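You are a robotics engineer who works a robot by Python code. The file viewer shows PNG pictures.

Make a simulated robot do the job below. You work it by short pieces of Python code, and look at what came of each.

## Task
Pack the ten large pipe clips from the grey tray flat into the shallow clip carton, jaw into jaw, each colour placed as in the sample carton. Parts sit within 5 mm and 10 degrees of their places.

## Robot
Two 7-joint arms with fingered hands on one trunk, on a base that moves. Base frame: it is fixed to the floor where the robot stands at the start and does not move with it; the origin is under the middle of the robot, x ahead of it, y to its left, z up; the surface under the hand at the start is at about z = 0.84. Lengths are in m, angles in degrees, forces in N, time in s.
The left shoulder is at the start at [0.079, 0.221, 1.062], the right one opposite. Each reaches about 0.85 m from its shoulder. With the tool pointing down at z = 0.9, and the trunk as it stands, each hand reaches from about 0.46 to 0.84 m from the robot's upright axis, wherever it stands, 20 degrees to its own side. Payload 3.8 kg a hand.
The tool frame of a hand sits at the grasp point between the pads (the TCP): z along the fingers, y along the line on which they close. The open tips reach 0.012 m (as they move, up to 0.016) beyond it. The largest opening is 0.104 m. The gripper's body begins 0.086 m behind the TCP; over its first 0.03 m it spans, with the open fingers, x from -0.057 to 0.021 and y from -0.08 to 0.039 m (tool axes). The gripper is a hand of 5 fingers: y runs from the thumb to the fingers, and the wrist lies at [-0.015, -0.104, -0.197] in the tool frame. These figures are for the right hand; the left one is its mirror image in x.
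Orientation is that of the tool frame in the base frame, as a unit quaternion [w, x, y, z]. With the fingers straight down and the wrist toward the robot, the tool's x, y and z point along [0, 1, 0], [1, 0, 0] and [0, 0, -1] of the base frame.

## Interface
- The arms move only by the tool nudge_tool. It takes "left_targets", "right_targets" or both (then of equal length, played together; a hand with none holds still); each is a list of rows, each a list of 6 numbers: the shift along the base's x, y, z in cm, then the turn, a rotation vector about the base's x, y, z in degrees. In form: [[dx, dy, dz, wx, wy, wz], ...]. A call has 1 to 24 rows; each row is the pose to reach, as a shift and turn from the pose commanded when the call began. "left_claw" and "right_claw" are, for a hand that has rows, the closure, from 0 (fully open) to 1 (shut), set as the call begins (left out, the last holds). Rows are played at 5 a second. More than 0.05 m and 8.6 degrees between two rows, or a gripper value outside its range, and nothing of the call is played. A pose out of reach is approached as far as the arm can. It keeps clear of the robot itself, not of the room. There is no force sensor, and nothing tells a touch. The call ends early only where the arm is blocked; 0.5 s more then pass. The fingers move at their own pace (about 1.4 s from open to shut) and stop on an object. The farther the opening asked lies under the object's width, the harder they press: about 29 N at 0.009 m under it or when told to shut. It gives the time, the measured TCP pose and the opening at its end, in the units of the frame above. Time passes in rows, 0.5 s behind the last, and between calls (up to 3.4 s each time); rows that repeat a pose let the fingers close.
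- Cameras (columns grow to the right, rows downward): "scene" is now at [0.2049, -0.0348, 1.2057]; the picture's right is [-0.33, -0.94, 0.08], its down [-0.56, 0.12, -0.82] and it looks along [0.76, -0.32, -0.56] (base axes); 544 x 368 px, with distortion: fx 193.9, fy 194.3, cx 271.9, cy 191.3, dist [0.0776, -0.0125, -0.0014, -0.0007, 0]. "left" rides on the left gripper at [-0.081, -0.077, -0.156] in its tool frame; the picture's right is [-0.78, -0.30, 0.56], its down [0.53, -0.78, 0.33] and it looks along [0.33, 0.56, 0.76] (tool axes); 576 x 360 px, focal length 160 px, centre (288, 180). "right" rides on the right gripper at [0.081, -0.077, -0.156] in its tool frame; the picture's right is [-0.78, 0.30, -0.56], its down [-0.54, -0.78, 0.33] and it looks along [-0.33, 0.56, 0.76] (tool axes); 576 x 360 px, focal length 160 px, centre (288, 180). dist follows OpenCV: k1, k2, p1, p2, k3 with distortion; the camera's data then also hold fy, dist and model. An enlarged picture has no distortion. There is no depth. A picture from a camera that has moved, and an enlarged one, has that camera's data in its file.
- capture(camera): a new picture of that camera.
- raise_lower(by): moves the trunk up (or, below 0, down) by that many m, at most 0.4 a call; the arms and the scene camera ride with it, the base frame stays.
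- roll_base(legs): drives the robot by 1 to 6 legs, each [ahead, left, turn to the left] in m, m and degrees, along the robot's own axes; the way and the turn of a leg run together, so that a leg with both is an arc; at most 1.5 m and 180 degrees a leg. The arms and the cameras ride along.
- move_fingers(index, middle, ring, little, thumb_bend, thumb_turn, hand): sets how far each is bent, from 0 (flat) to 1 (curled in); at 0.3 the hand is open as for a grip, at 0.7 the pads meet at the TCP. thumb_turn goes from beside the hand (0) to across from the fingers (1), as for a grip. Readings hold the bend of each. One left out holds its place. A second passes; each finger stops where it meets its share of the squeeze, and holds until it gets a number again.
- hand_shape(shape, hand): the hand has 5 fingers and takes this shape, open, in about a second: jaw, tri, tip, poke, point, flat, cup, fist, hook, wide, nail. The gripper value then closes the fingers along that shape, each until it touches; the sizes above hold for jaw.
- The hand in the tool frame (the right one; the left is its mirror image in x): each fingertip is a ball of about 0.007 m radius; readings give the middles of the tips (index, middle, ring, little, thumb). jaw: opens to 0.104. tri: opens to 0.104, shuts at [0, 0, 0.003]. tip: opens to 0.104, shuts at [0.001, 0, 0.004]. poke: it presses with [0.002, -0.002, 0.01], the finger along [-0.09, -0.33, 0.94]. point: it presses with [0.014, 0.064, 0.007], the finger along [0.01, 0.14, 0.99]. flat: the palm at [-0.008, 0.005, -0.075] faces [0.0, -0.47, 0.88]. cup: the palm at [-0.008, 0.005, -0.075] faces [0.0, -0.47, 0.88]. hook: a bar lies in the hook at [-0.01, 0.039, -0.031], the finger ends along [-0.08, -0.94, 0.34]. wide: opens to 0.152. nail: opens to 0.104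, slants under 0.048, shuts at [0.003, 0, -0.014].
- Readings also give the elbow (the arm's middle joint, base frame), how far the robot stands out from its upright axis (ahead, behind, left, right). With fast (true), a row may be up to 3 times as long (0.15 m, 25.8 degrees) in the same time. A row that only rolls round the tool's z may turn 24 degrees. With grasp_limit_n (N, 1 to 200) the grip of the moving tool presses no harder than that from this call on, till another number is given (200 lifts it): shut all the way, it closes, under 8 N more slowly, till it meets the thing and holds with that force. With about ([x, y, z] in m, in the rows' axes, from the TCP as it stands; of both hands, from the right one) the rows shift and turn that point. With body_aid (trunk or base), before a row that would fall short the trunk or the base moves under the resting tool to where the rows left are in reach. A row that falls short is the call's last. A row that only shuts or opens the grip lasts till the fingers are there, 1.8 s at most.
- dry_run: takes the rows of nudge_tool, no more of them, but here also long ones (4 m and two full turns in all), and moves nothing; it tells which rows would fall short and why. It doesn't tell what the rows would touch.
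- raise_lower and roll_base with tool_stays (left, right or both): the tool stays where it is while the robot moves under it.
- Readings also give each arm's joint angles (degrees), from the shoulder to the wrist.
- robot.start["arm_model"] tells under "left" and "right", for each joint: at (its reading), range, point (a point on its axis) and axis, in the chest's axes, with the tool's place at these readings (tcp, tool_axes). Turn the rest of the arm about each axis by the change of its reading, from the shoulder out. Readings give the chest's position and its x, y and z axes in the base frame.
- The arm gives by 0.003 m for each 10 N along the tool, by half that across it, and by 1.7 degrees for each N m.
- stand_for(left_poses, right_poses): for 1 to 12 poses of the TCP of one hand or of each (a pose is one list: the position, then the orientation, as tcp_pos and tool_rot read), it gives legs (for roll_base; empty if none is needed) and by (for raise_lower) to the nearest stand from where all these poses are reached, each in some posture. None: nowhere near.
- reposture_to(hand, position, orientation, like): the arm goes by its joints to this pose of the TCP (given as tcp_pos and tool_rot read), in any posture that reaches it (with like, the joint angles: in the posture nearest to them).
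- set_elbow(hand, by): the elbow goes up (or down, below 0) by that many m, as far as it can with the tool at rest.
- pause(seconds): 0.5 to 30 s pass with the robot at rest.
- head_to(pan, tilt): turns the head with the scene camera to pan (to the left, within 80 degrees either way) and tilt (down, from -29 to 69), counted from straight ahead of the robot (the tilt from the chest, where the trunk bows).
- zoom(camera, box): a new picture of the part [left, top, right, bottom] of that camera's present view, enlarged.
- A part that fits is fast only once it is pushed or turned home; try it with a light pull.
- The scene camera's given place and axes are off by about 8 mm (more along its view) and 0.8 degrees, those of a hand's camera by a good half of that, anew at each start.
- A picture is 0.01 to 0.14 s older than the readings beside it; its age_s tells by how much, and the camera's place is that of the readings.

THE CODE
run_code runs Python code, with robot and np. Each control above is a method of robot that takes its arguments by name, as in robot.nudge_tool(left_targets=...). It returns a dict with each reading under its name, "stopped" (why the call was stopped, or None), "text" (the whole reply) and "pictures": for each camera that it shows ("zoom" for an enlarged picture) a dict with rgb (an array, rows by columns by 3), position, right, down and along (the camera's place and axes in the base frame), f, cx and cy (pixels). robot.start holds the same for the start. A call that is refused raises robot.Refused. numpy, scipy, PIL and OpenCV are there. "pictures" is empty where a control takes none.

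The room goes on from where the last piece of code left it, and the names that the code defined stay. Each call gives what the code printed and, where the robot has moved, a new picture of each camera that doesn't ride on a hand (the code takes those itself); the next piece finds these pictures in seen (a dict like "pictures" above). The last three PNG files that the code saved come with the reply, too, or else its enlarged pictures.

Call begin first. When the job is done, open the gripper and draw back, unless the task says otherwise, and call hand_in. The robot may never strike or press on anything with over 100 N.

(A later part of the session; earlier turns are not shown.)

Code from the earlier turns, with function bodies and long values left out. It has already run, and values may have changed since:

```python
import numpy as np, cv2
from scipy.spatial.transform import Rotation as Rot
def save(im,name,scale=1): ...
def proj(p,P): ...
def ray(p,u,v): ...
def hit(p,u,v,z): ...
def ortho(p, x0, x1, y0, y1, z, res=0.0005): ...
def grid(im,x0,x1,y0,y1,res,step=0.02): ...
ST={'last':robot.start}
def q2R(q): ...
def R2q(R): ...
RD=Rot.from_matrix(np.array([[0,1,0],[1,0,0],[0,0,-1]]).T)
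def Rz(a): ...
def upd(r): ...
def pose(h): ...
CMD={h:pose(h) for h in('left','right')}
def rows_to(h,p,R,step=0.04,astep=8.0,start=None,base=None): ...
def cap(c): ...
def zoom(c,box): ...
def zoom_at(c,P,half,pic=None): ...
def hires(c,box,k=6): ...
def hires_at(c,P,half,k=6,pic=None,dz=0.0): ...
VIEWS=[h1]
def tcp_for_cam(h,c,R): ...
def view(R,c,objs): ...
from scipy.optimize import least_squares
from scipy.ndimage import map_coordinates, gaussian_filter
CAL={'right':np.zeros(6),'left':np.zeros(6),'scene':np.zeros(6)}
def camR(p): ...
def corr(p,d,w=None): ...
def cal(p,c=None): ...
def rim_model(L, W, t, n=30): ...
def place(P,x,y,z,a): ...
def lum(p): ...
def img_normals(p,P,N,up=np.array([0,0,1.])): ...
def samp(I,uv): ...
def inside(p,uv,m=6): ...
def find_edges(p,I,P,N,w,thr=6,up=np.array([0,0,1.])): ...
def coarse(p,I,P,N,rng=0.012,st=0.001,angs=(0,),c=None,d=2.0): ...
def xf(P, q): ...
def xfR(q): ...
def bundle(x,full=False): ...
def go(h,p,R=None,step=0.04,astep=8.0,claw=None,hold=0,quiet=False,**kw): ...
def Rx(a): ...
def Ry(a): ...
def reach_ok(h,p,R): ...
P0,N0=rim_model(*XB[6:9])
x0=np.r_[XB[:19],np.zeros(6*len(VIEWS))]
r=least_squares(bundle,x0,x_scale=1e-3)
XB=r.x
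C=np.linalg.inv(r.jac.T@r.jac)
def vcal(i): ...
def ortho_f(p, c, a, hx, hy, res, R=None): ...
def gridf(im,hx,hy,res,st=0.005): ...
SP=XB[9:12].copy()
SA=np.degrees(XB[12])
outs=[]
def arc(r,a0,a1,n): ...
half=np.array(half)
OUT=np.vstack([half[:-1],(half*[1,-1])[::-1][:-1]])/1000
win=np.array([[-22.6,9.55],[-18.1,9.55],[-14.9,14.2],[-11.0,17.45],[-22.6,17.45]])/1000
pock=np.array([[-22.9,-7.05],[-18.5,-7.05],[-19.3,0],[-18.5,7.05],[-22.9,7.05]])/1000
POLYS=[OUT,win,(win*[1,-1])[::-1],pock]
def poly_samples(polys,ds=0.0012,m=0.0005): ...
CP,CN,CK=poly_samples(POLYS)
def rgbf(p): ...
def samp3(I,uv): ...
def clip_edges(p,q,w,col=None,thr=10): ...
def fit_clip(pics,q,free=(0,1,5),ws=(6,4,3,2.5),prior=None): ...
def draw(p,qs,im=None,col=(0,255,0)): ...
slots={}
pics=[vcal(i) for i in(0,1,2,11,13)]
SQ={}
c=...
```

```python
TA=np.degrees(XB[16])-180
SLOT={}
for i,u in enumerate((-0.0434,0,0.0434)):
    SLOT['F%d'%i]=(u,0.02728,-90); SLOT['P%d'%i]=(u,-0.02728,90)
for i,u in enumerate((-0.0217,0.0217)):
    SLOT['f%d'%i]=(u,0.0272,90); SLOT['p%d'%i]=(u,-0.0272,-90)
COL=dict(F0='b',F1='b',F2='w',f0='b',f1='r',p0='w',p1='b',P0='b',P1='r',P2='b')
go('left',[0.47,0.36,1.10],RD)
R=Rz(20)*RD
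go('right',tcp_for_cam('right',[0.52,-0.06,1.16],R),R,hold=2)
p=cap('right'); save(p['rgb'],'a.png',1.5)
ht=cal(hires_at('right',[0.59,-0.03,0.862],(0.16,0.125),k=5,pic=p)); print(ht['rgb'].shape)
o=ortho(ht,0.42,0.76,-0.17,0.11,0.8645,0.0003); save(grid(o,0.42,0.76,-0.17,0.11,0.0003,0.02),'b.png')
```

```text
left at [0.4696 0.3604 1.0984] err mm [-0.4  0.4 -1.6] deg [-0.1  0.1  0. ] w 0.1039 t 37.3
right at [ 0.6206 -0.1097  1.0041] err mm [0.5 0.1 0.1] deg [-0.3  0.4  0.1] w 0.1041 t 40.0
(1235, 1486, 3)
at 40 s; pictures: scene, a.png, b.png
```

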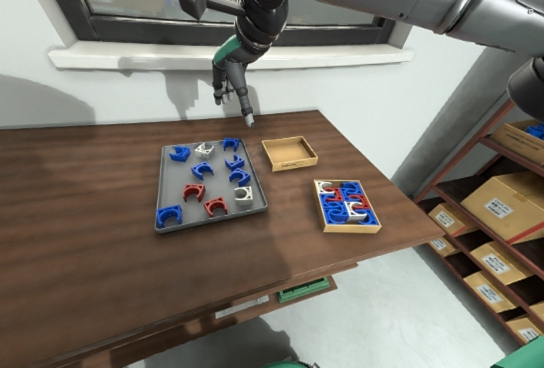

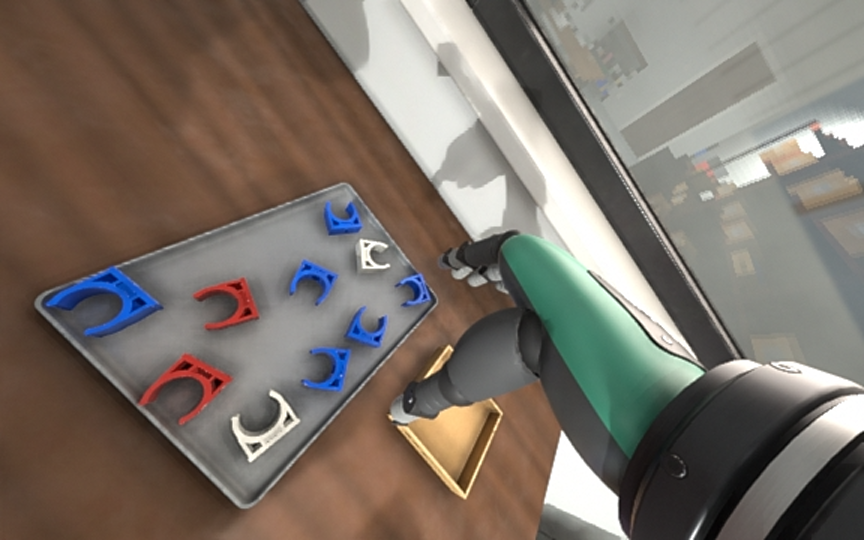

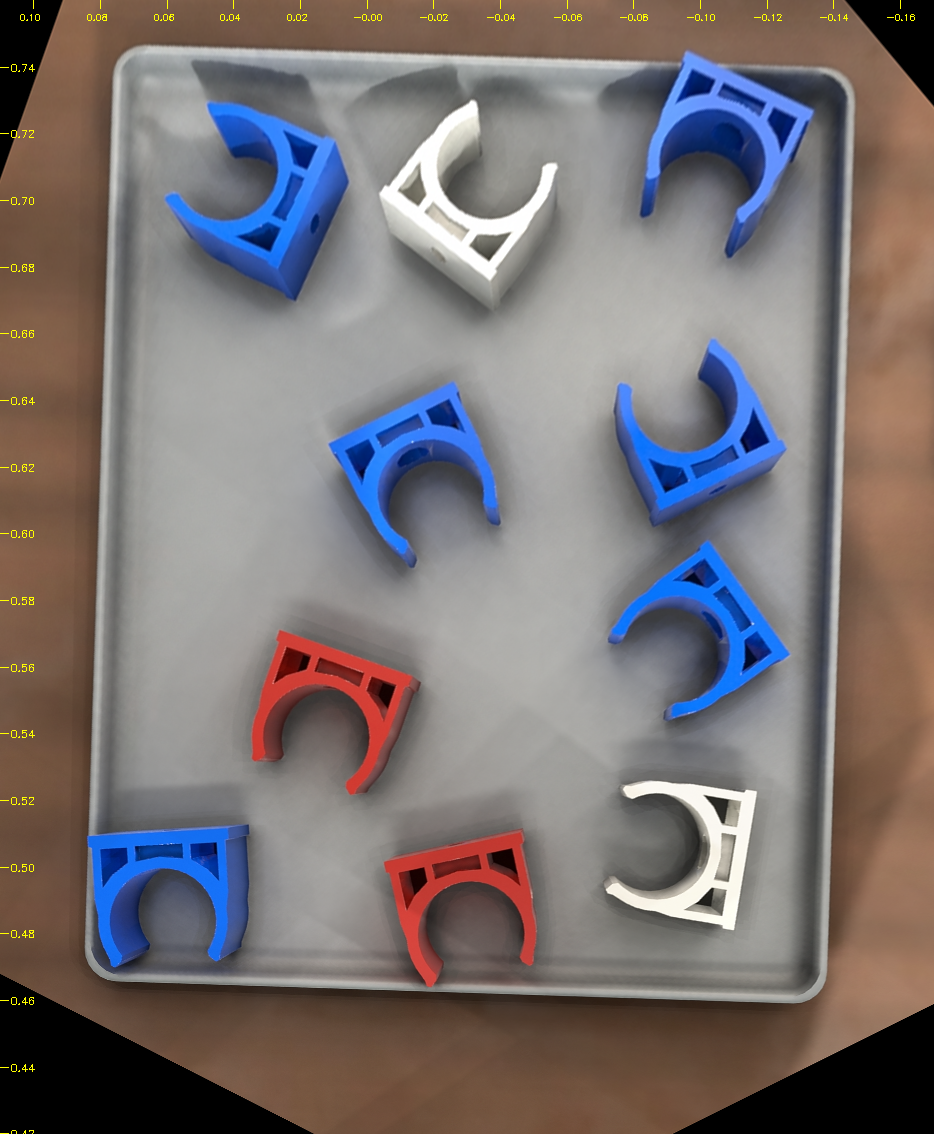

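```python
G=dict(b1=(228,168,65),w1=(492,166,-37),b2=(712,162,155),b3=(430,492,-154),b4=(682,405,26),b5=(667,652,125),r1=(318,738,161),w2=(650,845,81),r2=(475,933,-167),b6=(162,922,-177))
TQ={}
for k,(c,r_,a) in G.items():
    q,inf=fit_clip([ht],[0.76-r_*0.0003,0.11-c*0.0003,0.8645,0,0,np.radians(a)],ws=(7,5,4,3,2.5))
    q2,inf2=fit_clip([ht],q,free=(0,1,2,5),ws=(2.5,))
    TQ[k]=q; print(k,q[:3].round(4),np.degrees(q[5]).round(1),inf['n'],inf['med'],q2[2].round(4))
save(draw(ht,TQ.values()),'a.png')
go('right',[0.50,-0.16,1.0],Rz(90)*RD)
ims=[]
for sh in('tri','tip','nail'):
    upd(robot.hand_shape(shape=sh,hand='right'))
    for cl in(0.6,0.75,0.88):
        r=go('right',CMD['right'][0],claw=cl,hold=3,quiet=True)
        print(sh,cl,r['right_grip_width'],r['right_bend'],r['right_fingertips'])
    s=cap('scene'); uv=proj(s,pose('right')[0]+[0,0,0.025]); a=zoom('scene',[uv[0]-60,uv[1]-40,uv[0]+60,uv[1]+41])['rgb']
    b=zoom('right',[200,140,392,260])['rgb']
    ims.append(np.hstack([cv2.resize(a,(532,360)),cv2.resize(b,(576,360))]))
save(np.vstack(ims),'b.png')
```

```text
b1 [0.7097 0.0425 0.8645] 65.8 204 0.16 0.8654
w1 [ 0.7101 -0.0366  0.8645] -37.8 208 0.23 0.8658
b2 [ 0.7116 -0.1036  0.8645] 154.8 207 0.16 0.8655
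b3 [ 0.6124 -0.019   0.8645] -153.6 205 0.14 0.8652
b4 [ 0.6403 -0.0952  0.8645] 25.9 208 0.11 0.8649
b5 [ 0.5631 -0.0897  0.8645] 125.6 75 0.41 0.8644
r1 [0.539  0.0152 0.8645] 160.7 208 0.17 0.8646
w2 [ 0.5062 -0.0871  0.8645] 80.6 203 0.15 0.8654
r2 [ 0.4798 -0.0312  0.8645] -167.8 203 0.19 0.8647
b6 [0.4838 0.0613 0.8645] -176.7 204 0.24 0.8646
right at [ 0.5002 -0.1612  1.0007] err mm [ 0.2 -1.2  0.7] deg [-0.2 -0.2  0. ] w 0.1041 t 42.4
tri 0.6 0.0411 [0.54, 0.54, 0.95, 0.96, 0.53, 1.0] [[0.009, 0.0274, 0.0046], [-0.009, 0.028, 0.0046], [-0.0248, -0.0064, -0.0553], [-0.0365, -0.0082, -0.0621], [0.0005, -0.028, 0.0022]]
tri 0.75 0.0244 [0.6, 0.6, 0.95, 0.96, 0.61, 1.0] [[0.0082, 0.0203, 0.0045], [-0.0089, 0.0195, 0.0041], [-0.0248, -0.0064, -0.0553], [-0.0357, -0.008, -0.0612], [-0.0002, -0.0208, 0.0026]]
tri 0.88 0.0109 [0.65, 0.65, 0.95, 0.96, 0.66, 1.0] [[0.0082, 0.0134, 0.0038], [-0.0091, 0.0121, 0.0041], [-0.0248, -0.0064, -0.0553], [-0.0366, -0.0082, -0.0609], [-0.0002, -0.0134, 0.0033]]
tip 0.6 0.0427 [0.54, 0.93, 0.95, 0.96, 0.53, 1.0] [[0.0007, 0.0277, 0.0039], [-0.0086, -0.0037, -0.0474], [-0.0248, -0.0064, -0.0553], [-0.0358, -0.0078, -0.0621], [-0.0005, -0.0279, 0.0028]]
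tip 0.75 0.0245 [0.59, 0.93, 0.95, 0.96, 0.6, 1.0] [[-0.0008, 0.02, 0.0034], [-0.0091, -0.0038, -0.0479], [-0.0248, -0.0064, -0.0553], [-0.0364, -0.0078, -0.0624], [-0.0004, -0.0217, 0.0029]]
tip 0.88 0.012 [0.66, 0.93, 0.95, 0.96, 0.66, 1.0] [[0.0009, 0.0116, 0.0043], [-0.0091, -0.0031, -0.0474], [-0.0248, -0.0064, -0.0553], [-0.0361, -0.0092, -0.0616], [-0.0002, -0.0139, 0.0028]]
nail 0.6 0.0416 [0.63, 0.93, 0.95, 0.96, 0.42, 1.0] [[0.0013, 0.0281, -0.0142], [-0.0091, -0.0031, -0.0474], [-0.0248, -0.0064, -0.0553], [-0.0374, -0.0078, -0.062], [0.0012, -0.029, -0.0146]]
nail 0.75 0.0256 [0.71, 0.93, 0.95, 0.96, 0.5, 1.0] [[0.0015, 0.0204, -0.013], [-0.0091, -0.0031, -0.0474], [-0.0248, -0.0064, -0.0553], [-0.0374, -0.0078, -0.062], [0.002, -0.0195, -0.0151]]
nail 0.88 0.0122 [0.73, 0.93, 0.95, 0.96, 0.5, 1.0] [[0.0027, 0.0132, -0.0136], [-0.0086, -0.004, -0.047], [-0.0248, -0.0064, -0.0553], [-0.0359, -0.0075, -0.0609], [0.0029, -0.0141, -0.0148]]
at 61 s; pictures: scene, a.png, b.png
```

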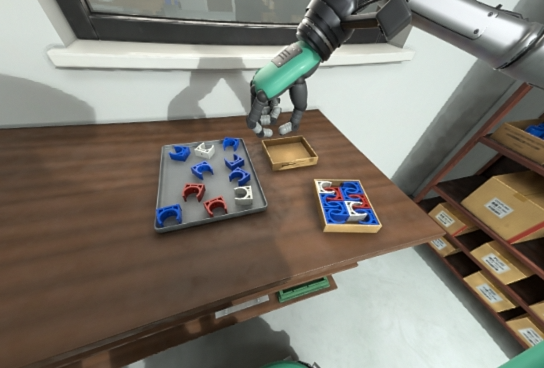

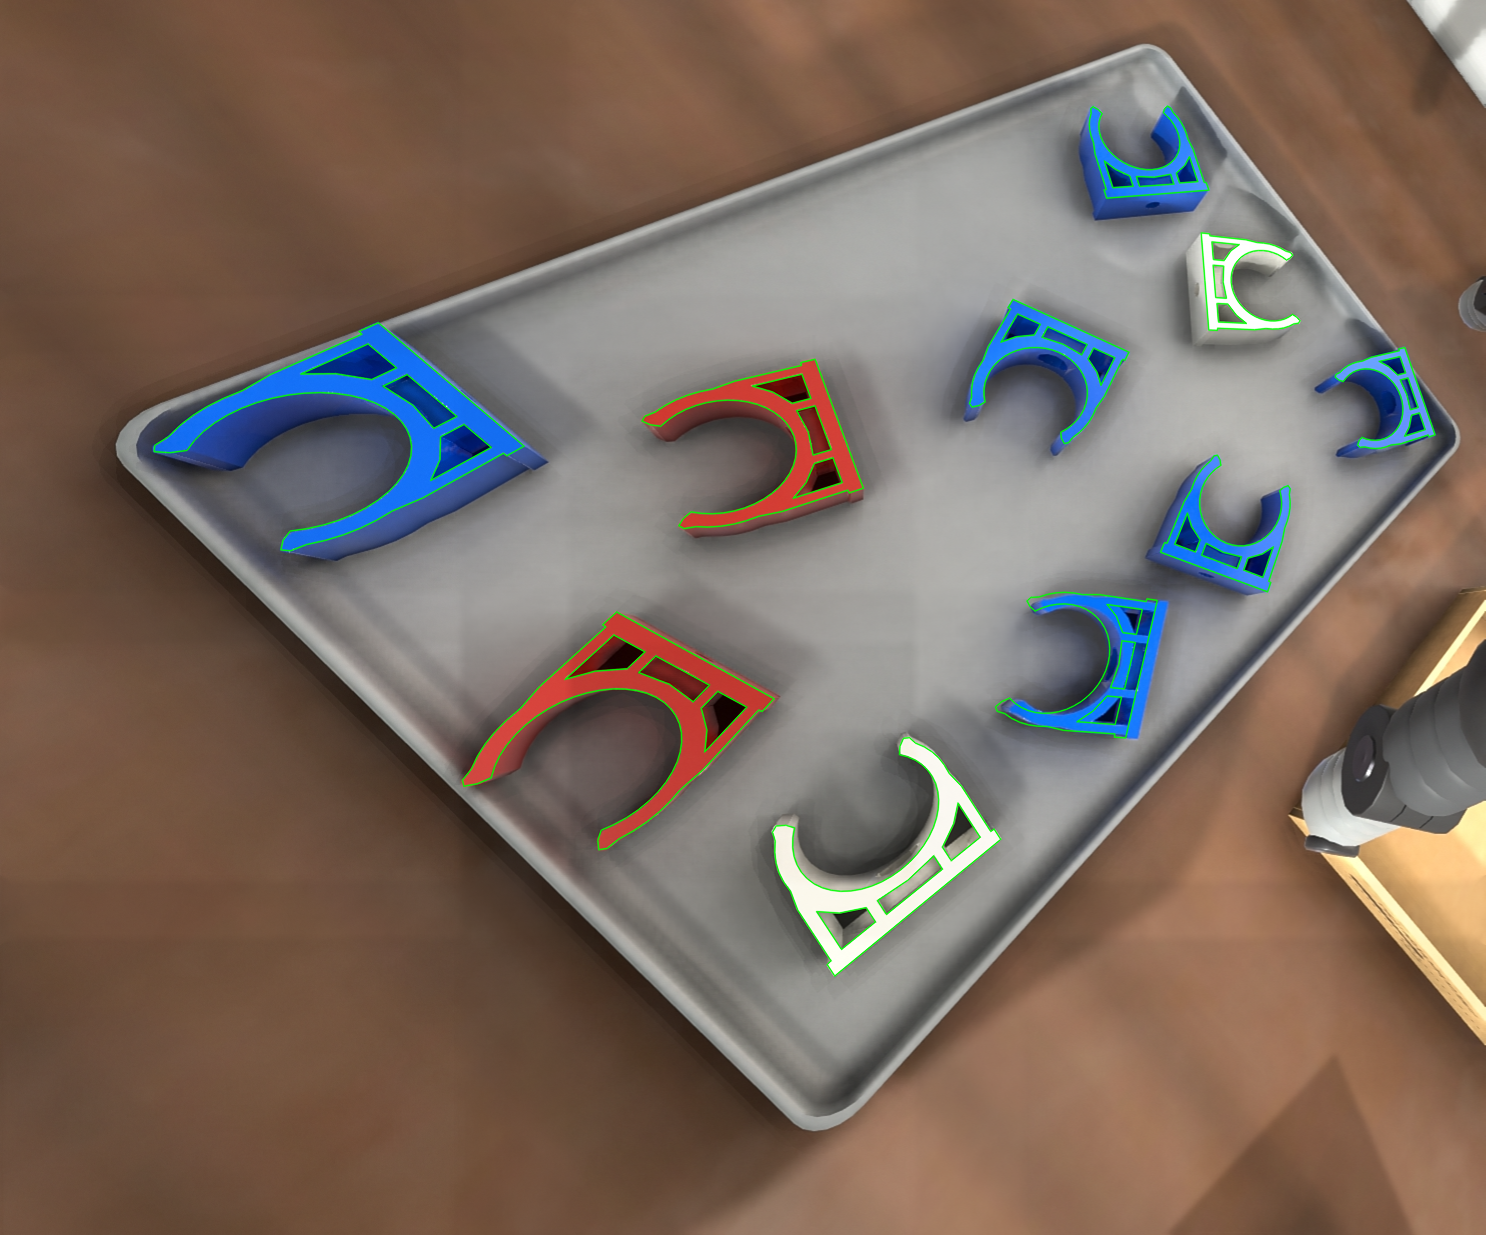

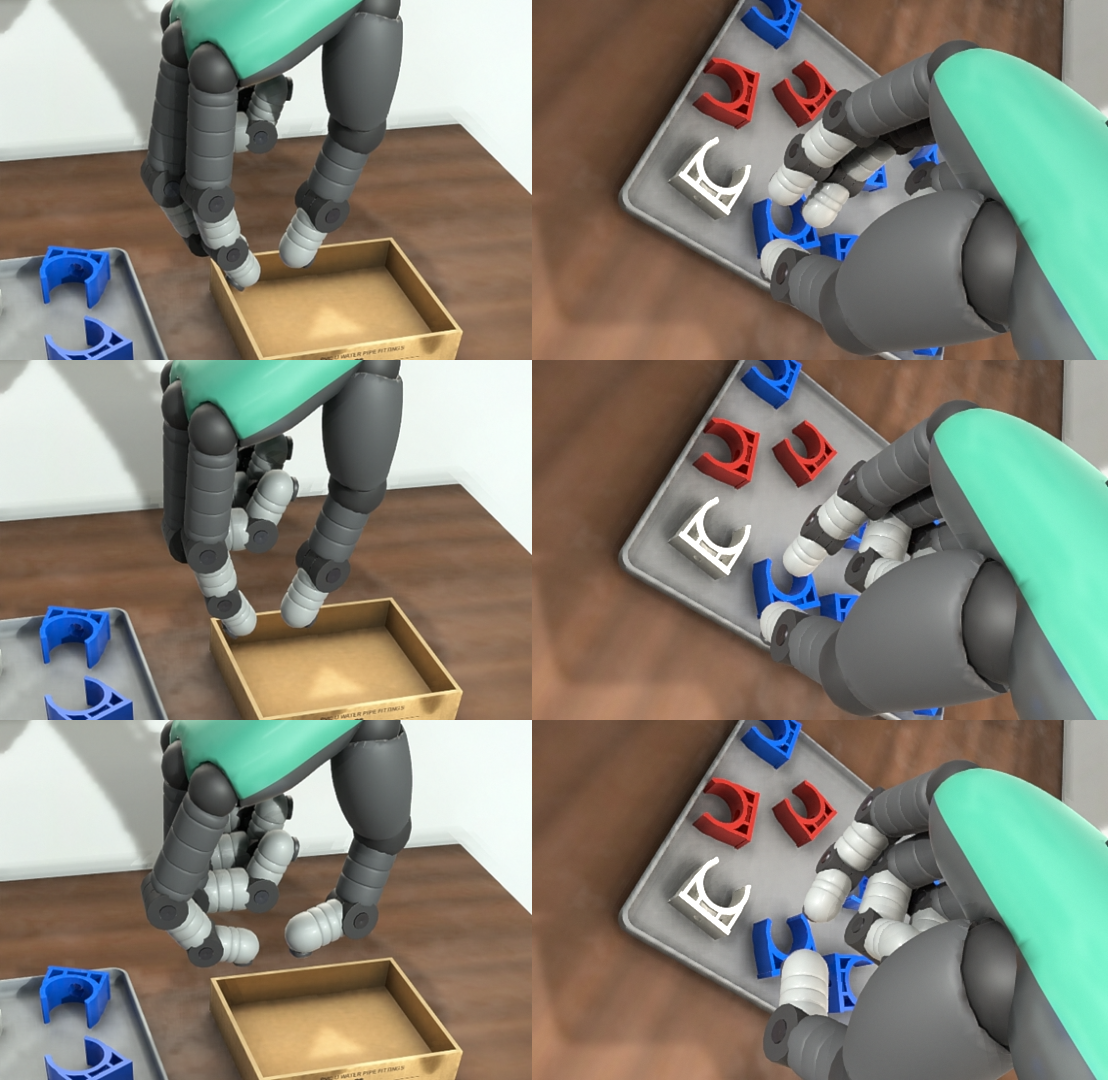

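```python
H='right'
def topness(p,q):
    M=xfR(q); return np.median(samp3(rgbf(p),proj(p,xf(CP-CN*0.0011,q))),0)
def coarse_clip(p,q,rng=0.004,st=0.0005,angs=(-4,-2,0,2,4),col=None):
    col=topness(p,q) if col is None else col
    I=-np.minimum(np.linalg.norm(rgbf(p)-col,axis=-1),90)
    s,D,a=coarse(p,I,xf(CP,q),CN@xfR(q).T,rng,st,angs,c=q[:3],d=2)
    q=np.array(q); q[:3]+=D; q[5]+=np.radians(a); return q,s
q,s=coarse_clip(ht,TQ['b5'],col=topness(ht,TQ['b4'])); q,inf=fit_clip([ht],q,ws=(3,2.5)); TQ['b5']=q; print(q,inf['n'])
ZT=0.8648
PINCH=np.array([-0.02135,0,0])
TIPC=np.array([0.0,-0.0005,0.0035])   # middle between the two tip balls, tool frame
def grasp_pose(q,mode,depth=0.003):
    a=np.degrees(q[5])+(180 if mode=='thumb' else 0); a=(a+180)%360-180
    R=Rz(a)*RD; c=xf(PINCH[None],q)[0]; c[2]=ZT-depth
    return c-R.apply(TIPC),R,a
def look_clip(q,half=0.034,k=6):
    p=cal(cap(H),H); h=cal(hires_at(H,xf(np.array([[-0.007,0,0]]),q)[0],half,k=k,pic=p)); return h
def align_pick(name,mode,dz,depth=0.003,crs=True,show=None):
    q=TQ[name].copy(); q[2]=ZT; h=look_clip(q)
    if crs: q,s=coarse_clip(h,q,rng=0.003)
    q,inf=fit_clip([h],q,ws=(4,3,2.5)); q2,inf2=fit_clip([h],q,free=(0,1,2,5),ws=(2.5,2.5))
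    TQ[name]=q
    gp,gR,a=grasp_pose(q,mode,depth); pm,Rm=pose(H)
    d=gp+[0,0,dz]-pm; dR=gR*Rm.inv()
    print(name,'n',inf['n'],inf['med'],'q',q[:2].round(4),np.degrees(q[5]).round(1),'zfit',q2[2].round(4),'d mm',(d*1000).round(1),'dR',np.degrees(dR.as_rotvec()).round(1))
    if show: save(draw(h,[q]),show)
    return d,dR,h
upd(robot.hand_shape(shape='tip',hand=H))
gp,gR,a=grasp_pose(TQ['b3'],'thumb')
go(H,gp+[0,0,0.08],gR,claw=0.78)
go(H,gp+[0,0,0.025],gR,step=0.02,hold=2)
d,dR,h=align_pick('b3','thumb',0.025,show='a.png')
print(ST['last']['right_fingertips'])
```

```text
[ 0.56533105 -0.09293194  0.8645      0.          0.          2.19359193] 201
right at [ 0.6324 -0.0098  0.9479] err mm [ 0.4 -0.5  2.6] deg [-0.3  0.6  0.1] w 0.0206 t 63.8
right at [ 0.6317 -0.0114  0.8921] err mm [-0.3 -2.1  1.8] deg [-0.2  0.3  0.1] w 0.0205 t 64.9
b3 n 156 0.32 q [ 0.6119 -0.0207] -153.5 zfit 0.8642 d mm [-0.2  0.4 -1.8] dR [ 0.2 -0.3 -0. ]
[[0.0001, 0.0176, 0.004], [-0.0086, -0.004, -0.047], [-0.0248, -0.0064, -0.0553], [-0.0359, -0.0075, -0.0609], [0.0006, -0.0195, 0.002]]
at 65 s; pictures: scene, a.png
```

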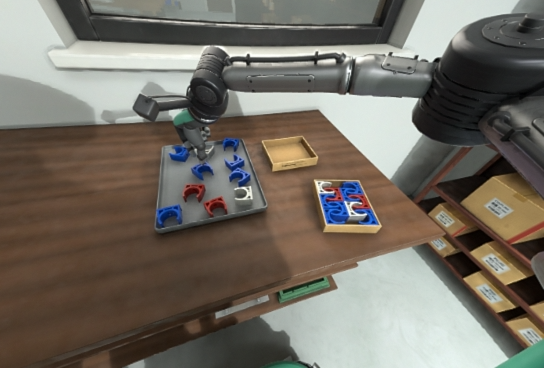

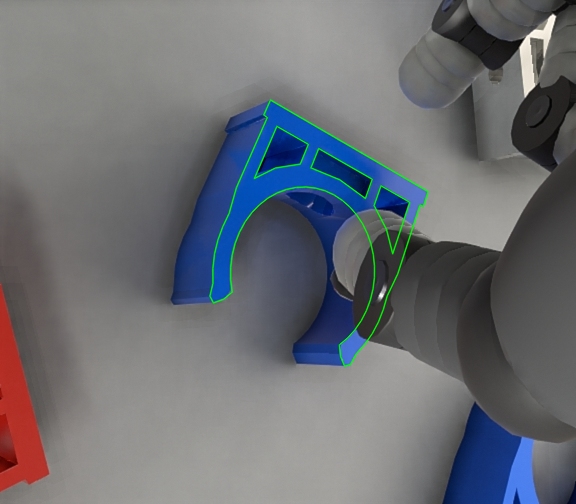

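```python
def nudge(d,dR=None,**kw):
    p,R=CMD[H]; return go(H,p+np.array(d),(dR*R if dR is not None else R),**kw)
def draw_tips(h,im):
    pm,Rm=pose(H); ft=np.array(ST['last'][H+'_fingertips'])
    for t in ft[[0,4]]:
        c=pm+Rm.apply(t); d=c-h['position']; d/=np.linalg.norm(d); e1=np.cross(d,[0,0,1]); e1/=np.linalg.norm(e1); e2=np.cross(d,e1)
        an=np.linspace(0,2*np.pi,40); uv=proj(h,c+0.007*(np.outer(np.cos(an),e1)+np.outer(np.sin(an),e2)))
        cv2.polylines(im,[(uv*16).astype(np.int32)],True,(255,0,255),1,cv2.LINE_AA,4)
    return im
def align_pick(name,mode,dz,depth=0.003,crs=True,show=None):
    q=TQ[name].copy(); q[2]=ZT; h=look_clip(q)
    if crs: q,s=coarse_clip(h,q,rng=0.003)
    q,inf=fit_clip([h],q,ws=(4,3)); q,inf=fit_clip([h],q,free=(0,1,2,5),ws=(2.5,2.5))
    TQ[name]=q
    gp,gR,a=grasp_pose(q,mode,depth); gp[2]+=q[2]-ZT; pm,Rm=pose(H)
    d=gp+[0,0,dz]-pm; dR=gR*Rm.inv()
    print(name,'n',inf['n'],inf['med'],'q',q[:3].round(4),np.degrees(q[5]).round(1),'d mm',(d*1000).round(1),'dR',np.degrees(dR.as_rotvec()).round(1))
    if show: save(draw_tips(h,draw(h,[q])),show,1.5)
    return d,dR,h
nudge(d+[0,0,-0.023],dR,step=0.01,hold=2)
d,dR,h=align_pick('b3','thumb',0.0,show='a.png')
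s=cap('scene'); uv=proj(s,pose('right')[0]); save(zoom('scene',[uv[0]-45,uv[1]-30,uv[0]+45,uv[1]+31])['rgb'],'b.png',1.5)
```

```text
right at [ 0.6317 -0.0092  0.8674] err mm [-0.1 -0.3  1.9] deg [-0.1  0.6  0.2] w 0.0205 t 66.0
b3 n 126 0.31 q [ 0.614  -0.0195  0.8634] -153.6 d mm [ 1.8 -0.6 -3.5] dR [-0.2 -0.3 -0.1]
at 66 s; pictures: scene, a.png, b.png
```

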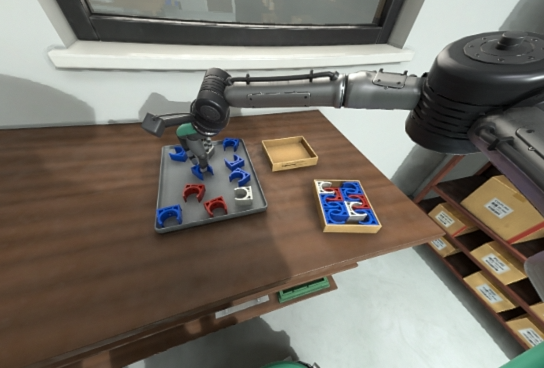

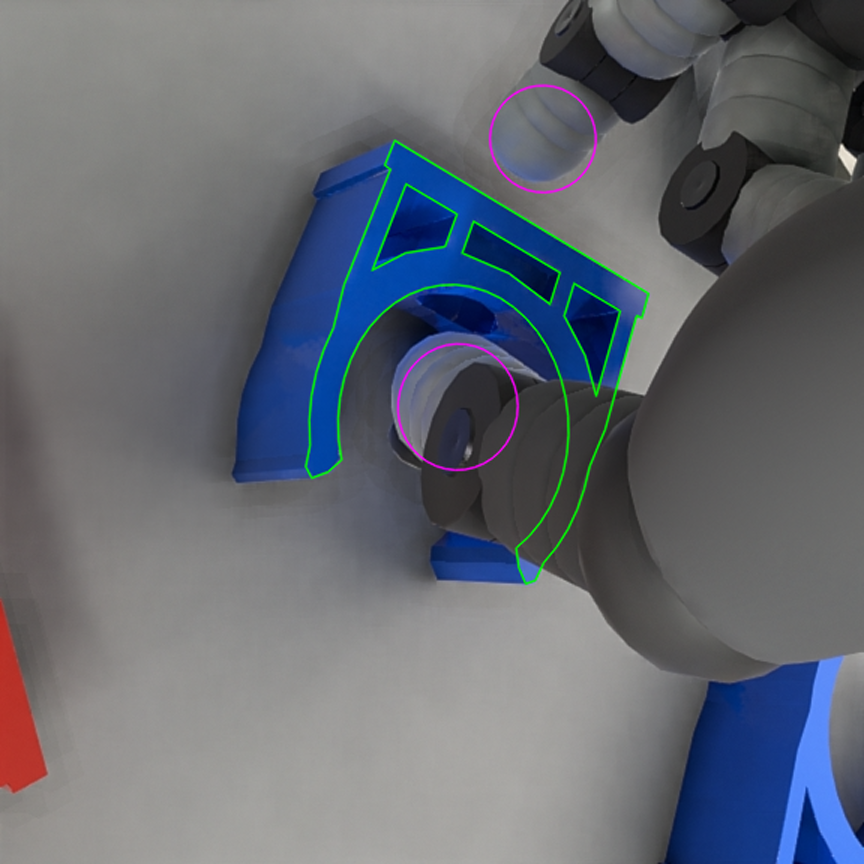

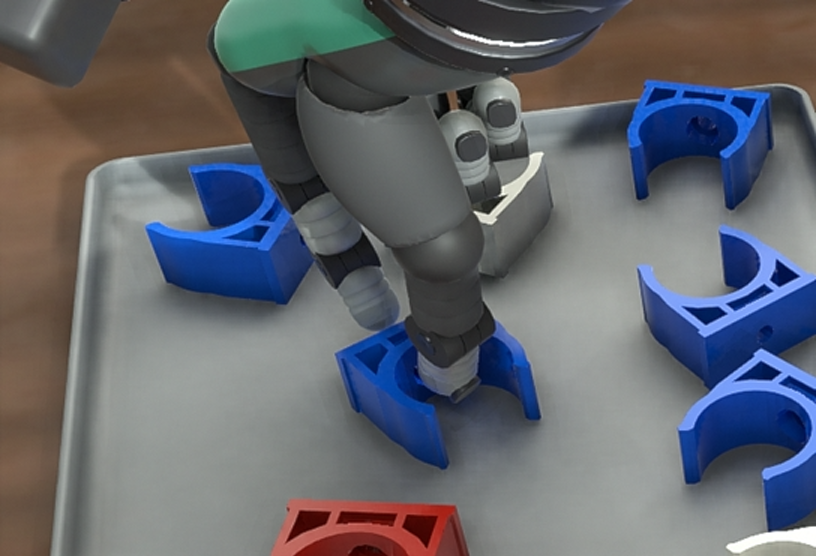

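```python
hlast=h
# per-sample metric residuals
res=[[] for _ in CP]
pics=[vcal(i) for i in(0,1,2,3,5,11,13,15)]
for p in pics: p.pop('rgbf',None)
data=[(p,q) for p in pics for q in SQ.values()]
for k,q in TQ.items():
    q2,_=fit_clip([ht],q,free=(0,1,2,5),ws=(4,3,2.5)); data+= [(ht,q2)]*3
for p,q in data:
    E,n,ok=clip_edges(p,q,2.5); M=xfR(q); P=xf(CP,q); uv=proj(p,P); sc=((proj(p,P+CN@M.T*1e-4)-uv)*n).sum(1)/1e-4
    e=((E-uv)*n).sum(1)/sc
    for i in np.where(ok)[0]: res[i].append(e[i])
off=np.array([np.median(r) for r in res]); sd=np.array([1.48*np.median(abs(np.array(r)-np.median(r))) for r in res])
print((off*1000).round(2)); print(np.median(sd)*1000)
# symmetrise
from scipy.spatial import cKDTree
dd,j=cKDTree(CP).query(CP*[1,-1,1]); off=np.where(dd<3e-4,(off+off[j])/2,off)
CP0=CP.copy(); CP=CP0+CN*off[:,None]
# visibility of bottom edges
def seg_hits(A,B,poly):
    a=poly; b=np.roll(poly,-1,0); e=b-a; d=B-A
    den=d[:,None,0]*e[None,:,1]-d[:,None,1]*e[None,:,0]; w=a[None]-A[:,None]
    with np.errstate(all='ignore'):
        t=(w[...,0]*e[None,:,1]-w[...,1]*e[None,:,0])/den; s=(w[...,0]*d[:,None,1]-w[...,1]*d[:,None,0])/den
    return ((t>0)&(t<1)&(s>=0)&(s<=1)).any(1)
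def bottom_pts(p,q,Hc):
    M=xfR(q); c=M.T@(p['position']-q[:3]); m=CK==0; P=CP[m]+[0,0,-Hc]; N=CN[m]
    d=c-P; B=P+d*(Hc/d[:,2:3]); facing=((B-P)[:,:2]*N[:,:2]).sum(1)>0.002
    vis=facing&~seg_hits((P+N*0.0004)[:,:2],(B+N*0.0004)[:,:2],OUT)
    return P[vis],N[vis]
def bottom_edges(p,q,Hc,w):
    P,N=bottom_pts(p,q,Hc); M=xfR(q)
    if len(P)==0: return P,np.zeros((0,2)),np.zeros((0,2)),np.zeros(0,bool)
    uv,n=img_normals(p,xf(P,q),N@M.T,M[:,2]); s=np.arange(-w-1,w+1.01,0.5); s2=s[2:-2]
    pr=samp3(rgbf(p),uv[:,None]+n[:,None]*s[None,:,None]); G=np.linalg.norm(pr[:,4:]-pr[:,:-4],axis=-1)
    i=(G*np.exp(-0.5*(s2/w)**2)).argmax(1).clip(1,len(s2)-2); k=np.arange(len(P))
    a,b,cc=G[k,i-1],G[k,i],G[k,i+1]; d=np.clip(0.5*(a-cc)/np.minimum(a-2*b+cc,-1e-6),-1,1)*0.5
    return P,uv+n*(s2[i]+d)[:,None],n,(b>12)&inside(p,uv,w+2)&(i>1)&(i<len(s2)-2)
for k,q in TQ.items():
    q2,inf=fit_clip([ht],q,free=(0,1,2,5),ws=(4,3,2.5)); P,E,n,ok=bottom_edges(ht,q2,0.0216,4)
    if ok.sum()<8: print(k,q2[2],inf['med']); continue
    r=least_squares(lambda x:((proj(ht,xf(P[ok]+[0,0,x[0]],q2))-E[ok])*n[ok]).sum(1),[0],loss='cauchy',f_scale=0.5,x_scale=1e-3)
    print(k,q2[2].round(4),inf['med'],ok.sum(),'H',(0.0216-r.x[0]).round(4))
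q,inf=fit_clip([hlast],TQ['b3'],free=(0,1,2,5),ws=(3,2.5,2.5)); print(q,inf['n'],inf['med'])
```

```text
[ 0.01  0.02  0.01  0.01  0.01  0.02  0.01  0.01  0.02  0.01  0.01  0.01
  0.01  0.01  0.01  0.01  0.02  0.11  0.09  0.03  0.01  0.01  0.    0.01
  0.01 -0.    0.01 -0.   -0.    0.01 -0.    0.02  0.   -0.02 -0.05 -0.08
 -0.03  0.03 -0.01  0.01 -0.02 -0.01  0.01 -0.02  0.1   0.01  0.19  0.06
  0.06 -0.05 -0.01 -0.02 -0.04 -0.01 -0.01  0.01 -0.   -0.02  0.01  0.02
  0.03  0.01  0.    0.02  0.05  0.06  0.03 -0.    0.02  0.03  0.02  0.
 -0.02 -0.    0.    0.   -0.02 -0.04 -0.02 -0.02 -0.03  0.06  0.08  0.22
  0.01  0.12  0.03  0.02  0.02  0.01  0.03 -0.    0.03 -0.03 -0.07 -0.03
 -0.01 -0.    0.   -0.   -0.    0.01  0.01  0.02  0.02  0.03  0.03  0.03
  0.01  0.    0.01  0.08  0.09  0.01  0.01  0.    0.01  0.    0.    0.01
  0.01  0.    0.01  0.01  0.02  0.01  0.01  0.01  0.01  0.01 -0.02 -0.01
 -0.01 -0.    0.    0.02  0.01  0.05  0.08  0.08 -0.05 -0.13  0.    0.01
  0.02  0.03  0.02  0.02  0.02  0.01 -0.05 -0.03 -0.02 -0.03 -0.03 -0.03
  0.02  0.03  0.04  0.03  0.03  0.03  0.02  0.   -0.12 -0.1   0.    0.02
  0.04  0.    0.01  0.    0.02 -0.   -0.01 -0.03 -0.03 -0.04 -0.04 -0.02
 -0.02 -0.03 -0.06 -0.03 -0.06 -0.06 -0.06 -0.03  0.    0.06  0.05  0.02
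  0.   -0.01 -0.03 -0.05 -0.08 -0.09  0.   -0.   -0.01  0.   -0.01 -0.
 -0.01 -0.01  0.    0.01  0.02]
0.055333254257218405
b1 0.8652 0.13 68 H 0.02
w1 0.8655 0.16 63 H 0.0199
b2 0.8652 0.13 37 H 0.02
b3 0.865 0.11 26 H 0.02
b4 0.8646 0.1 71 H 0.0201
b5 0.8648 0.13 21 H 0.0195
r1 0.8643 0.12 44 H 0.02
w2 0.8651 0.09 19 H 0.0197
r2 0.8645 0.15 8 H 0.0198
b6 0.8645 0.22 42 H 0.0201
[ 0.61424508 -0.01964989  0.86294335  0.          0.         -2.68055398] 128 0.31
at 66 s; pictures: none, as the robot has not moved
```

```python
HC=0.020
def nrm(p,uv): return (np.asarray(uv,float)-[p['cx'],p['cy']])/p['f']
TH=nrm(hlast,np.array([[382,400],[392,345],[440,312],[520,322],[560,370],[630,385],[650,320],[720,250],[864,170],[1400,170],[1400,1200],[760,700],[660,680],[560,600],[480,550],[418,530],[385,450]])/1.5)
IX=nrm(hlast,np.array([[478,150],[490,90],[535,20],[560,-150],[1400,-400],[1400,170],[864,170],[720,270],[650,235],[650,150],[600,165],[560,205],[500,205]])/1.5)
from matplotlib.path import Path
def handmask(p,uv):
    if p.get('cam')!='right' or p.get('nomask'): return np.zeros(len(uv),bool)
    x=nrm(p,uv); return Path(TH).contains_points(x)|Path(IX).contains_points(x)
def fit_clip(pics,q,free=(0,1,5),ws=(6,4,3,2.5),prior=None,bottom=False,mask=False):
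    q=np.array(q,float); free=list(free); q0=q.copy()
    for w in ws:
        obs=[]
        for p in pics:
            E,n,ok=clip_edges(p,q,w,col=topcol(p,q) if mask else None); P=CP
            if bottom:
                P2,E2,n2,ok2=bottom_edges(p,q,HC,w); P=np.vstack([P,P2]); E=np.vstack([E,E2]); n=np.vstack([n,n2]); ok=np.r_[ok,ok2]
            if mask: ok=ok&~handmask(p,E)
            obs.append((P[ok],E[ok],n[ok]))
        def f(x):
            qq=q.copy(); qq[free]=x
            out=[((proj(p,xf(P,qq))-E)*n).sum(1) for p,(P,E,n) in zip(pics,obs)]
            if prior is not None: out.append(((qq-q0)/prior)[free]*0.3)
            return np.concatenate(out)
        r=least_squares(f,q[free],loss='cauchy',f_scale=max(0.4,w/6),x_scale=np.array([1e-3]*3+[3e-2]*3)[free]); q[free]=r.x
    return q,dict(n=int((abs(r.fun)<1).sum()),med=round(float(np.median(abs(r.fun))),2),obs=obs,res=r.fun)
def topcol(p,q):
    uv=proj(p,xf(CP-CN*0.0011,q)); m=~handmask(p,uv)&inside(p,uv); return np.median(samp3(rgbf(p),uv[m]),0)
def draw_obs(p,inf,k=2):
    im=cv2.resize(p['rgb'],None,fx=k,fy=k,interpolation=cv2.INTER_CUBIC); P,E,n=inf['obs'][0]
    for e,r in zip(E,inf['res']): cv2.circle(im,tuple((((e+0.5)*k-0.5)*16).astype(int)),32,(0,255,0) if abs(r)<0.5 else (255,255,0) if abs(r)<1 else (255,0,0),-1,cv2.LINE_AA,4)
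    return im
for fr in((0,1,2,5),(0,1,2,3,4,5)):
  for bt in(False,True):
    q,inf=fit_clip([hlast],TQ['b3'],free=fr,ws=(3,2.5,2.5),bottom=bt,mask=True); print(bt,q[:3].round(4),np.degrees(q[3:]).round(2),inf['n'],inf['med'])
save(draw_obs(hlast,inf),'a.png')
```

```text
Traceback (most recent call last):
  File "code19", line 6, in <module>
    from matplotlib.path import Path
ModuleNotFoundError: No module named 'matplotlib'
at 66 s; pictures: none, as the robot has not moved
```

```python
def inpoly(poly,x):
    c=(np.asarray(poly)*1000).astype(np.float32).reshape(-1,1,2)
    return np.array([cv2.pointPolygonTest(c,(float(a*1000),float(b*1000)),False)>=0 for a,b in x],bool) if len(x) else np.zeros(0,bool)
def handmask(p,uv):
    if p.get('cam')!='right' or p.get('nomask'): return np.zeros(len(uv),bool)
    x=nrm(p,uv); return inpoly(TH,x)|inpoly(IX,x)
def fit_clip(pics,q,free=(0,1,5),ws=(6,4,3,2.5),prior=None,bottom=False,mask=False):
    q=np.array(q,float); free=list(free); q0=q.copy()
    for w in ws:
        obs=[]
        for p in pics:
            E,n,ok=clip_edges(p,q,w,col=topcol(p,q) if mask else None); P=CP
            if bottom:
                P2,E2,n2,ok2=bottom_edges(p,q,HC,w); P=np.vstack([P,P2]); E=np.vstack([E,E2]); n=np.vstack([n,n2]); ok=np.r_[ok,ok2]
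            if mask: ok=ok&~handmask(p,E)
            obs.append((P[ok],E[ok],n[ok]))
        def f(x):
            qq=q.copy(); qq[free]=x
            out=[((proj(p,xf(P,qq))-E)*n).sum(1) for p,(P,E,n) in zip(pics,obs)]
            if prior is not None: out.append(((qq-q0)/prior)[free]*0.3)
            return np.concatenate(out)
        r=least_squares(f,q[free],loss='cauchy',f_scale=max(0.4,w/6),x_scale=np.array([1e-3]*3+[3e-2]*3)[free]); q[free]=r.x
    return q,dict(n=int((abs(r.fun)<1).sum()),med=round(float(np.median(abs(r.fun))),2),obs=obs,res=r.fun)
def topcol(p,q):
    uv=proj(p,xf(CP-CN*0.0011,q)); m=~handmask(p,uv)&inside(p,uv); return np.median(samp3(rgbf(p),uv[m]),0)
def draw_obs(p,inf,k=2):
    im=cv2.resize(p['rgb'],None,fx=k,fy=k,interpolation=cv2.INTER_CUBIC); P,E,n=inf['obs'][0]
    for e,r in zip(E,inf['res']): cv2.circle(im,tuple(int(t) for t in ((e+0.5)*k-0.5)*16),32,(0,255,0) if abs(r)<0.5 else (255,255,0) if abs(r)<1 else (255,0,0),-1,cv2.LINE_AA,4)
    return im
for fr in((0,1,2,5),(0,1,2,3,4,5)):
  for bt in(False,True):
    q,inf=fit_clip([hlast],TQ['b3'],free=fr,ws=(3,2.5,2.5),bottom=bt,mask=True); print(bt,q[:3].round(4),np.degrees(q[3:]).round(2),inf['n'],inf['med'])
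save(draw_obs(hlast,inf),'a.png')
```

```text
False [ 0.6143 -0.0197  0.8628] [   0.      0.   -153.62] 140 0.3
True [ 0.6141 -0.0196  0.8632] [   0.      0.   -153.58] 179 0.31
False [ 0.6143 -0.0196  0.863 ] [  -0.61    0.44 -153.78] 140 0.28
True [ 0.6141 -0.0195  0.8634] [-1.2000e-01  4.3000e-01 -1.5367e+02] 177 0.28
at 66 s; pictures: a.png
```

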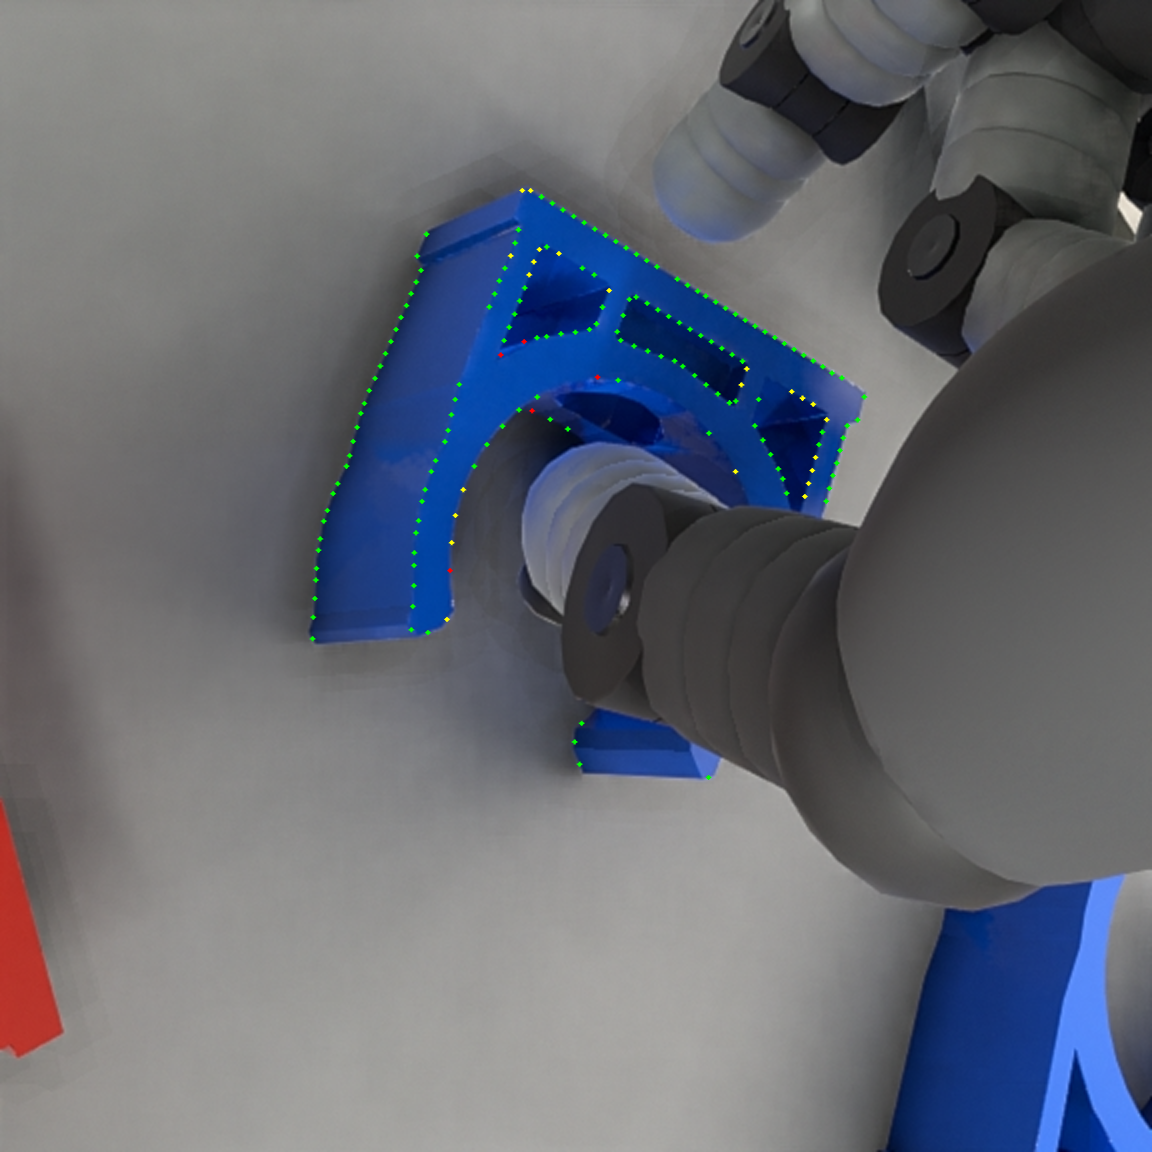

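```python
def refine_lin(p,E,n,g):
    if len(E)==0: return E
    key='lin%.1f'%g
    if key not in p: p[key]=(p['rgb'].astype(np.float32)/255)**g
    s=np.arange(-3,3.01,0.5)
    for _ in range(2):
        t=np.stack([n[:,1],-n[:,0]],1)
        pr=sum(samp3(p[key],E[:,None]+t[:,None]*o+n[:,None]*s[None,:,None]) for o in(-1.5,0,1.5))/3
        a=pr[:,:2].mean(1); b=pr[:,-2:].mean(1); d=a-b; wgt=1/(a+b+0.02)
        fr=((pr-b[:,None])*(d*wgt)[:,None]).sum(-1)/((d*d*wgt).sum(-1)[:,None]+1e-9)
        e=np.trapezoid(fr,s,axis=1)-3 if hasattr(np,'trapezoid') else np.trapz(fr,s,axis=1)-3
        E=E+n*np.clip(e,-1,1)[:,None]
    return E
GAM=None
def fit_clip(pics,q,free=(0,1,5),ws=(6,4,3,2.5),prior=None,bottom=False,mask=False):
    q=np.array(q,float); free=list(free); q0=q.copy()
    for w in ws:
        obs=[]
        for p in pics:
            E,n,ok=clip_edges(p,q,w,col=topcol(p,q) if mask else None); P=CP
            if bottom:
                P2,E2,n2,ok2=bottom_edges(p,q,HC,w); P=np.vstack([P,P2]); E=np.vstack([E,E2]); n=np.vstack([n,n2]); ok=np.r_[ok,ok2]
            if mask: ok=ok&~handmask(p,E)
            obs.append((P[ok],refine_lin(p,E[ok],n[ok],GAM) if GAM else E[ok],n[ok]))
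        def f(x):
            qq=q.copy(); qq[free]=x
            out=[((proj(p,xf(P,qq))-E)*n).sum(1) for p,(P,E,n) in zip(pics,obs)]
            if prior is not None: out.append(((qq-q0)/prior)[free]*0.3)
            return np.concatenate(out)
        r=least_squares(f,q[free],loss='cauchy',f_scale=max(0.4,w/6),x_scale=np.array([1e-3]*3+[3e-2]*3)[free]); q[free]=r.x
    return q,dict(n=int((abs(r.fun)<1).sum()),med=round(float(np.median(abs(r.fun))),2),obs=obs,res=r.fun)
for GAM in(None,1.0,1.6,2.2,2.8):
    q,inf=fit_clip([hlast],TQ['b3'],free=range(6),ws=(3,2.5,2.5),bottom=True,mask=True); print(GAM,q[:3].round(4),np.degrees(q[3:]).round(2),inf['n'],inf['med'])
    o=[fit_clip([ht],TQ[k],free=(0,1,2,5),ws=(3,2.5),bottom=True) for k in TQ if k!='b3']
    print('   ',[float(round(a[0][2]*1000-864,1)) for a in o],[a[1]['med'] for a in o])
```

```text
None [ 0.6141 -0.0195  0.8634] [-1.2000e-01  4.3000e-01 -1.5367e+02] 177 0.28
    [1.1, 1.3, 1.0, 0.7, 0.8, 0.5, 1.0, 0.5, 0.6] [0.12, 0.15, 0.13, 0.1, 0.15, 0.12, 0.1, 0.15, 0.19]
1.0 [ 0.6141 -0.0195  0.8634] [  -0.2     0.6  -153.71] 170 0.27
    [1.1, 1.0, 1.2, 0.7, 0.0, 0.4, 1.0, 0.4, 0.5] [0.13, 0.16, 0.16, 0.18, 0.24, 0.17, 0.14, 0.16, 0.26]
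1.6 [ 0.614  -0.0195  0.8634] [-1.1000e-01  3.7000e-01 -1.5369e+02] 175 0.21
    [1.0, 0.8, 1.0, 0.8, 0.5, 0.6, 0.9, 0.5, 0.6] [0.11, 0.15, 0.1, 0.15, 0.14, 0.16, 0.14, 0.19, 0.22]
2.2 [ 0.614  -0.0195  0.8634] [-1.1000e-01  2.7000e-01 -1.5366e+02] 176 0.21
    [0.8, 0.7, 0.8, 0.7, 0.4, 0.6, 0.8, 0.5, 0.6] [0.12, 0.17, 0.1, 0.19, 0.15, 0.2, 0.14, 0.22, 0.21]
2.8 [ 0.614  -0.0195  0.8634] [-1.3000e-01  1.1000e-01 -1.5365e+02] 174 0.26
    [0.4, 0.5, 0.5, 0.4, 0.1, 0.5, 0.7, 0.4, 0.6] [0.16, 0.18, 0.14, 0.27, 0.21, 0.27, 0.18, 0.29, 0.24]
at 66 s; pictures: none, as the robot has not moved
```

```python
GAM=2.0
offs=[];Ms=[]
for v in VIEWS+[hlast]:
    st=v['state']; Rm=q2R(st['right_tool_rot']); 
    if v is hlast: continue
    offs.append(Rm.inv().apply(v['position']-st['right_tcp_pos'])); Ms.append(Rm.inv()*Rot.from_matrix(camR(v)))
offs=np.array(offs); print(offs.mean(0),offs.std(0)*1000); MM=Rot.concatenate(Ms).mean(); print(np.degrees(np.array([(m*MM.inv()).as_rotvec() for m in Ms])).std(0))
BOX=[236,182,332,242]
def quick():
    z=zoom(H,BOX); z['cam']=H; return cal(z)
pp=cal(cap(H),H); print(proj(pp,xf(np.c_[OUT,np.zeros(len(OUT))],TQ['b3'])).min(0),proj(pp,xf(np.c_[OUT,np.zeros(len(OUT))],TQ['b3'])).max(0))
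qb=q.copy(); qb[3:5]=0
def rel():
    global qb
    h=look_clip(qb,half=0.028); q,s=coarse_clip(h,qb,rng=0.003,angs=(0,),col=topcol(h,qb)); q,inf=fit_clip([h],q,free=(0,1,2,5),ws=(3,2.5,2.5),bottom=True,mask=True); qb=q
    return pose(H)[0]-q[:3],q,inf
r0,q0,_=rel(); c0=CMD[H][0].copy(); m0=pose(H)[0]
for dd in([0,0,0],[1,0,0],[1,0,0],[-1,0,0],[0,1,0],[0,-1,0],[0,-1,0],[0,0,1],[0,0,-1],[0,0,-1],[0,0,0]):
    nudge(np.array(dd)/1000,hold=2,quiet=True); r1,q1,inf=rel()
    print('cmd',((CMD[H][0]-c0)*1000).round(1),'vis',((r1-r0)*1000).round(1),'read',((pose(H)[0]-m0)*1000).round(1),np.degrees(q1[5]).round(2),inf['n'],inf['med'])
```

```text
[ 0.0811831  -0.07715233 -0.1547763 ] [1.03990815 0.8807202  0.7139287 ]
[0.08068078 0.08365403 0.06338352]
[264.89467589 203.53891491] [302.99390003 252.8125386 ]
cmd [0. 0. 0.] vis [-0.1  0.2  0.1] read [-0.1  0.1  0.2] -153.61 178 0.23
cmd [1. 0. 0.] vis [ 3.3  0.3 -1.5] read [ 0.7  0.1 -2.4] -153.64 177 0.22
cmd [2. 0. 0.] vis [ 3.   0.5 -1.4] read [ 2.2 -0.3 -0.8] -153.58 183 0.21
cmd [1. 0. 0.] vis [ 2.3  0.3 -0.5] read [ 0.6 -0.5 -0.3] -153.66 177 0.23
cmd [1. 1. 0.] vis [ 3.   0.8 -0.3] read [ 0.6  0.1 -0.1] -153.66 168 0.24
cmd [1. 0. 0.] vis [ 1.5  0.4 -0.3] read [0.6 0.1 0.1] -153.7 180 0.21
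cmd [ 1. -1.  0.] vis [ 2.5  0.6 -0.4] read [ 0.6 -0.5  0. ] -153.64 175 0.24
cmd [ 1. -1.  1.] vis [ 2.7 -1.4  1.5] read [ 0.6 -2.1  0.6] -153.64 183 0.23
cmd [ 1. -1.  0.] vis [ 1.7 -1.6 -0.7] read [ 0.6 -1.6  0.1] -153.64 180 0.24
cmd [ 1. -1. -1.] vis [ 2.9 -1.3 -0.6] read [ 0.7 -1.4 -0.7] -153.73 173 0.22
cmd [ 1. -1. -1.] vis [ 2.9 -1.4 -0.4] read [ 0.7 -1.5 -0.6] -153.73 176 0.24
at 74 s; pictures: scene, 265_zoom.png, 268_zoom.png, 269_zoom.png
```

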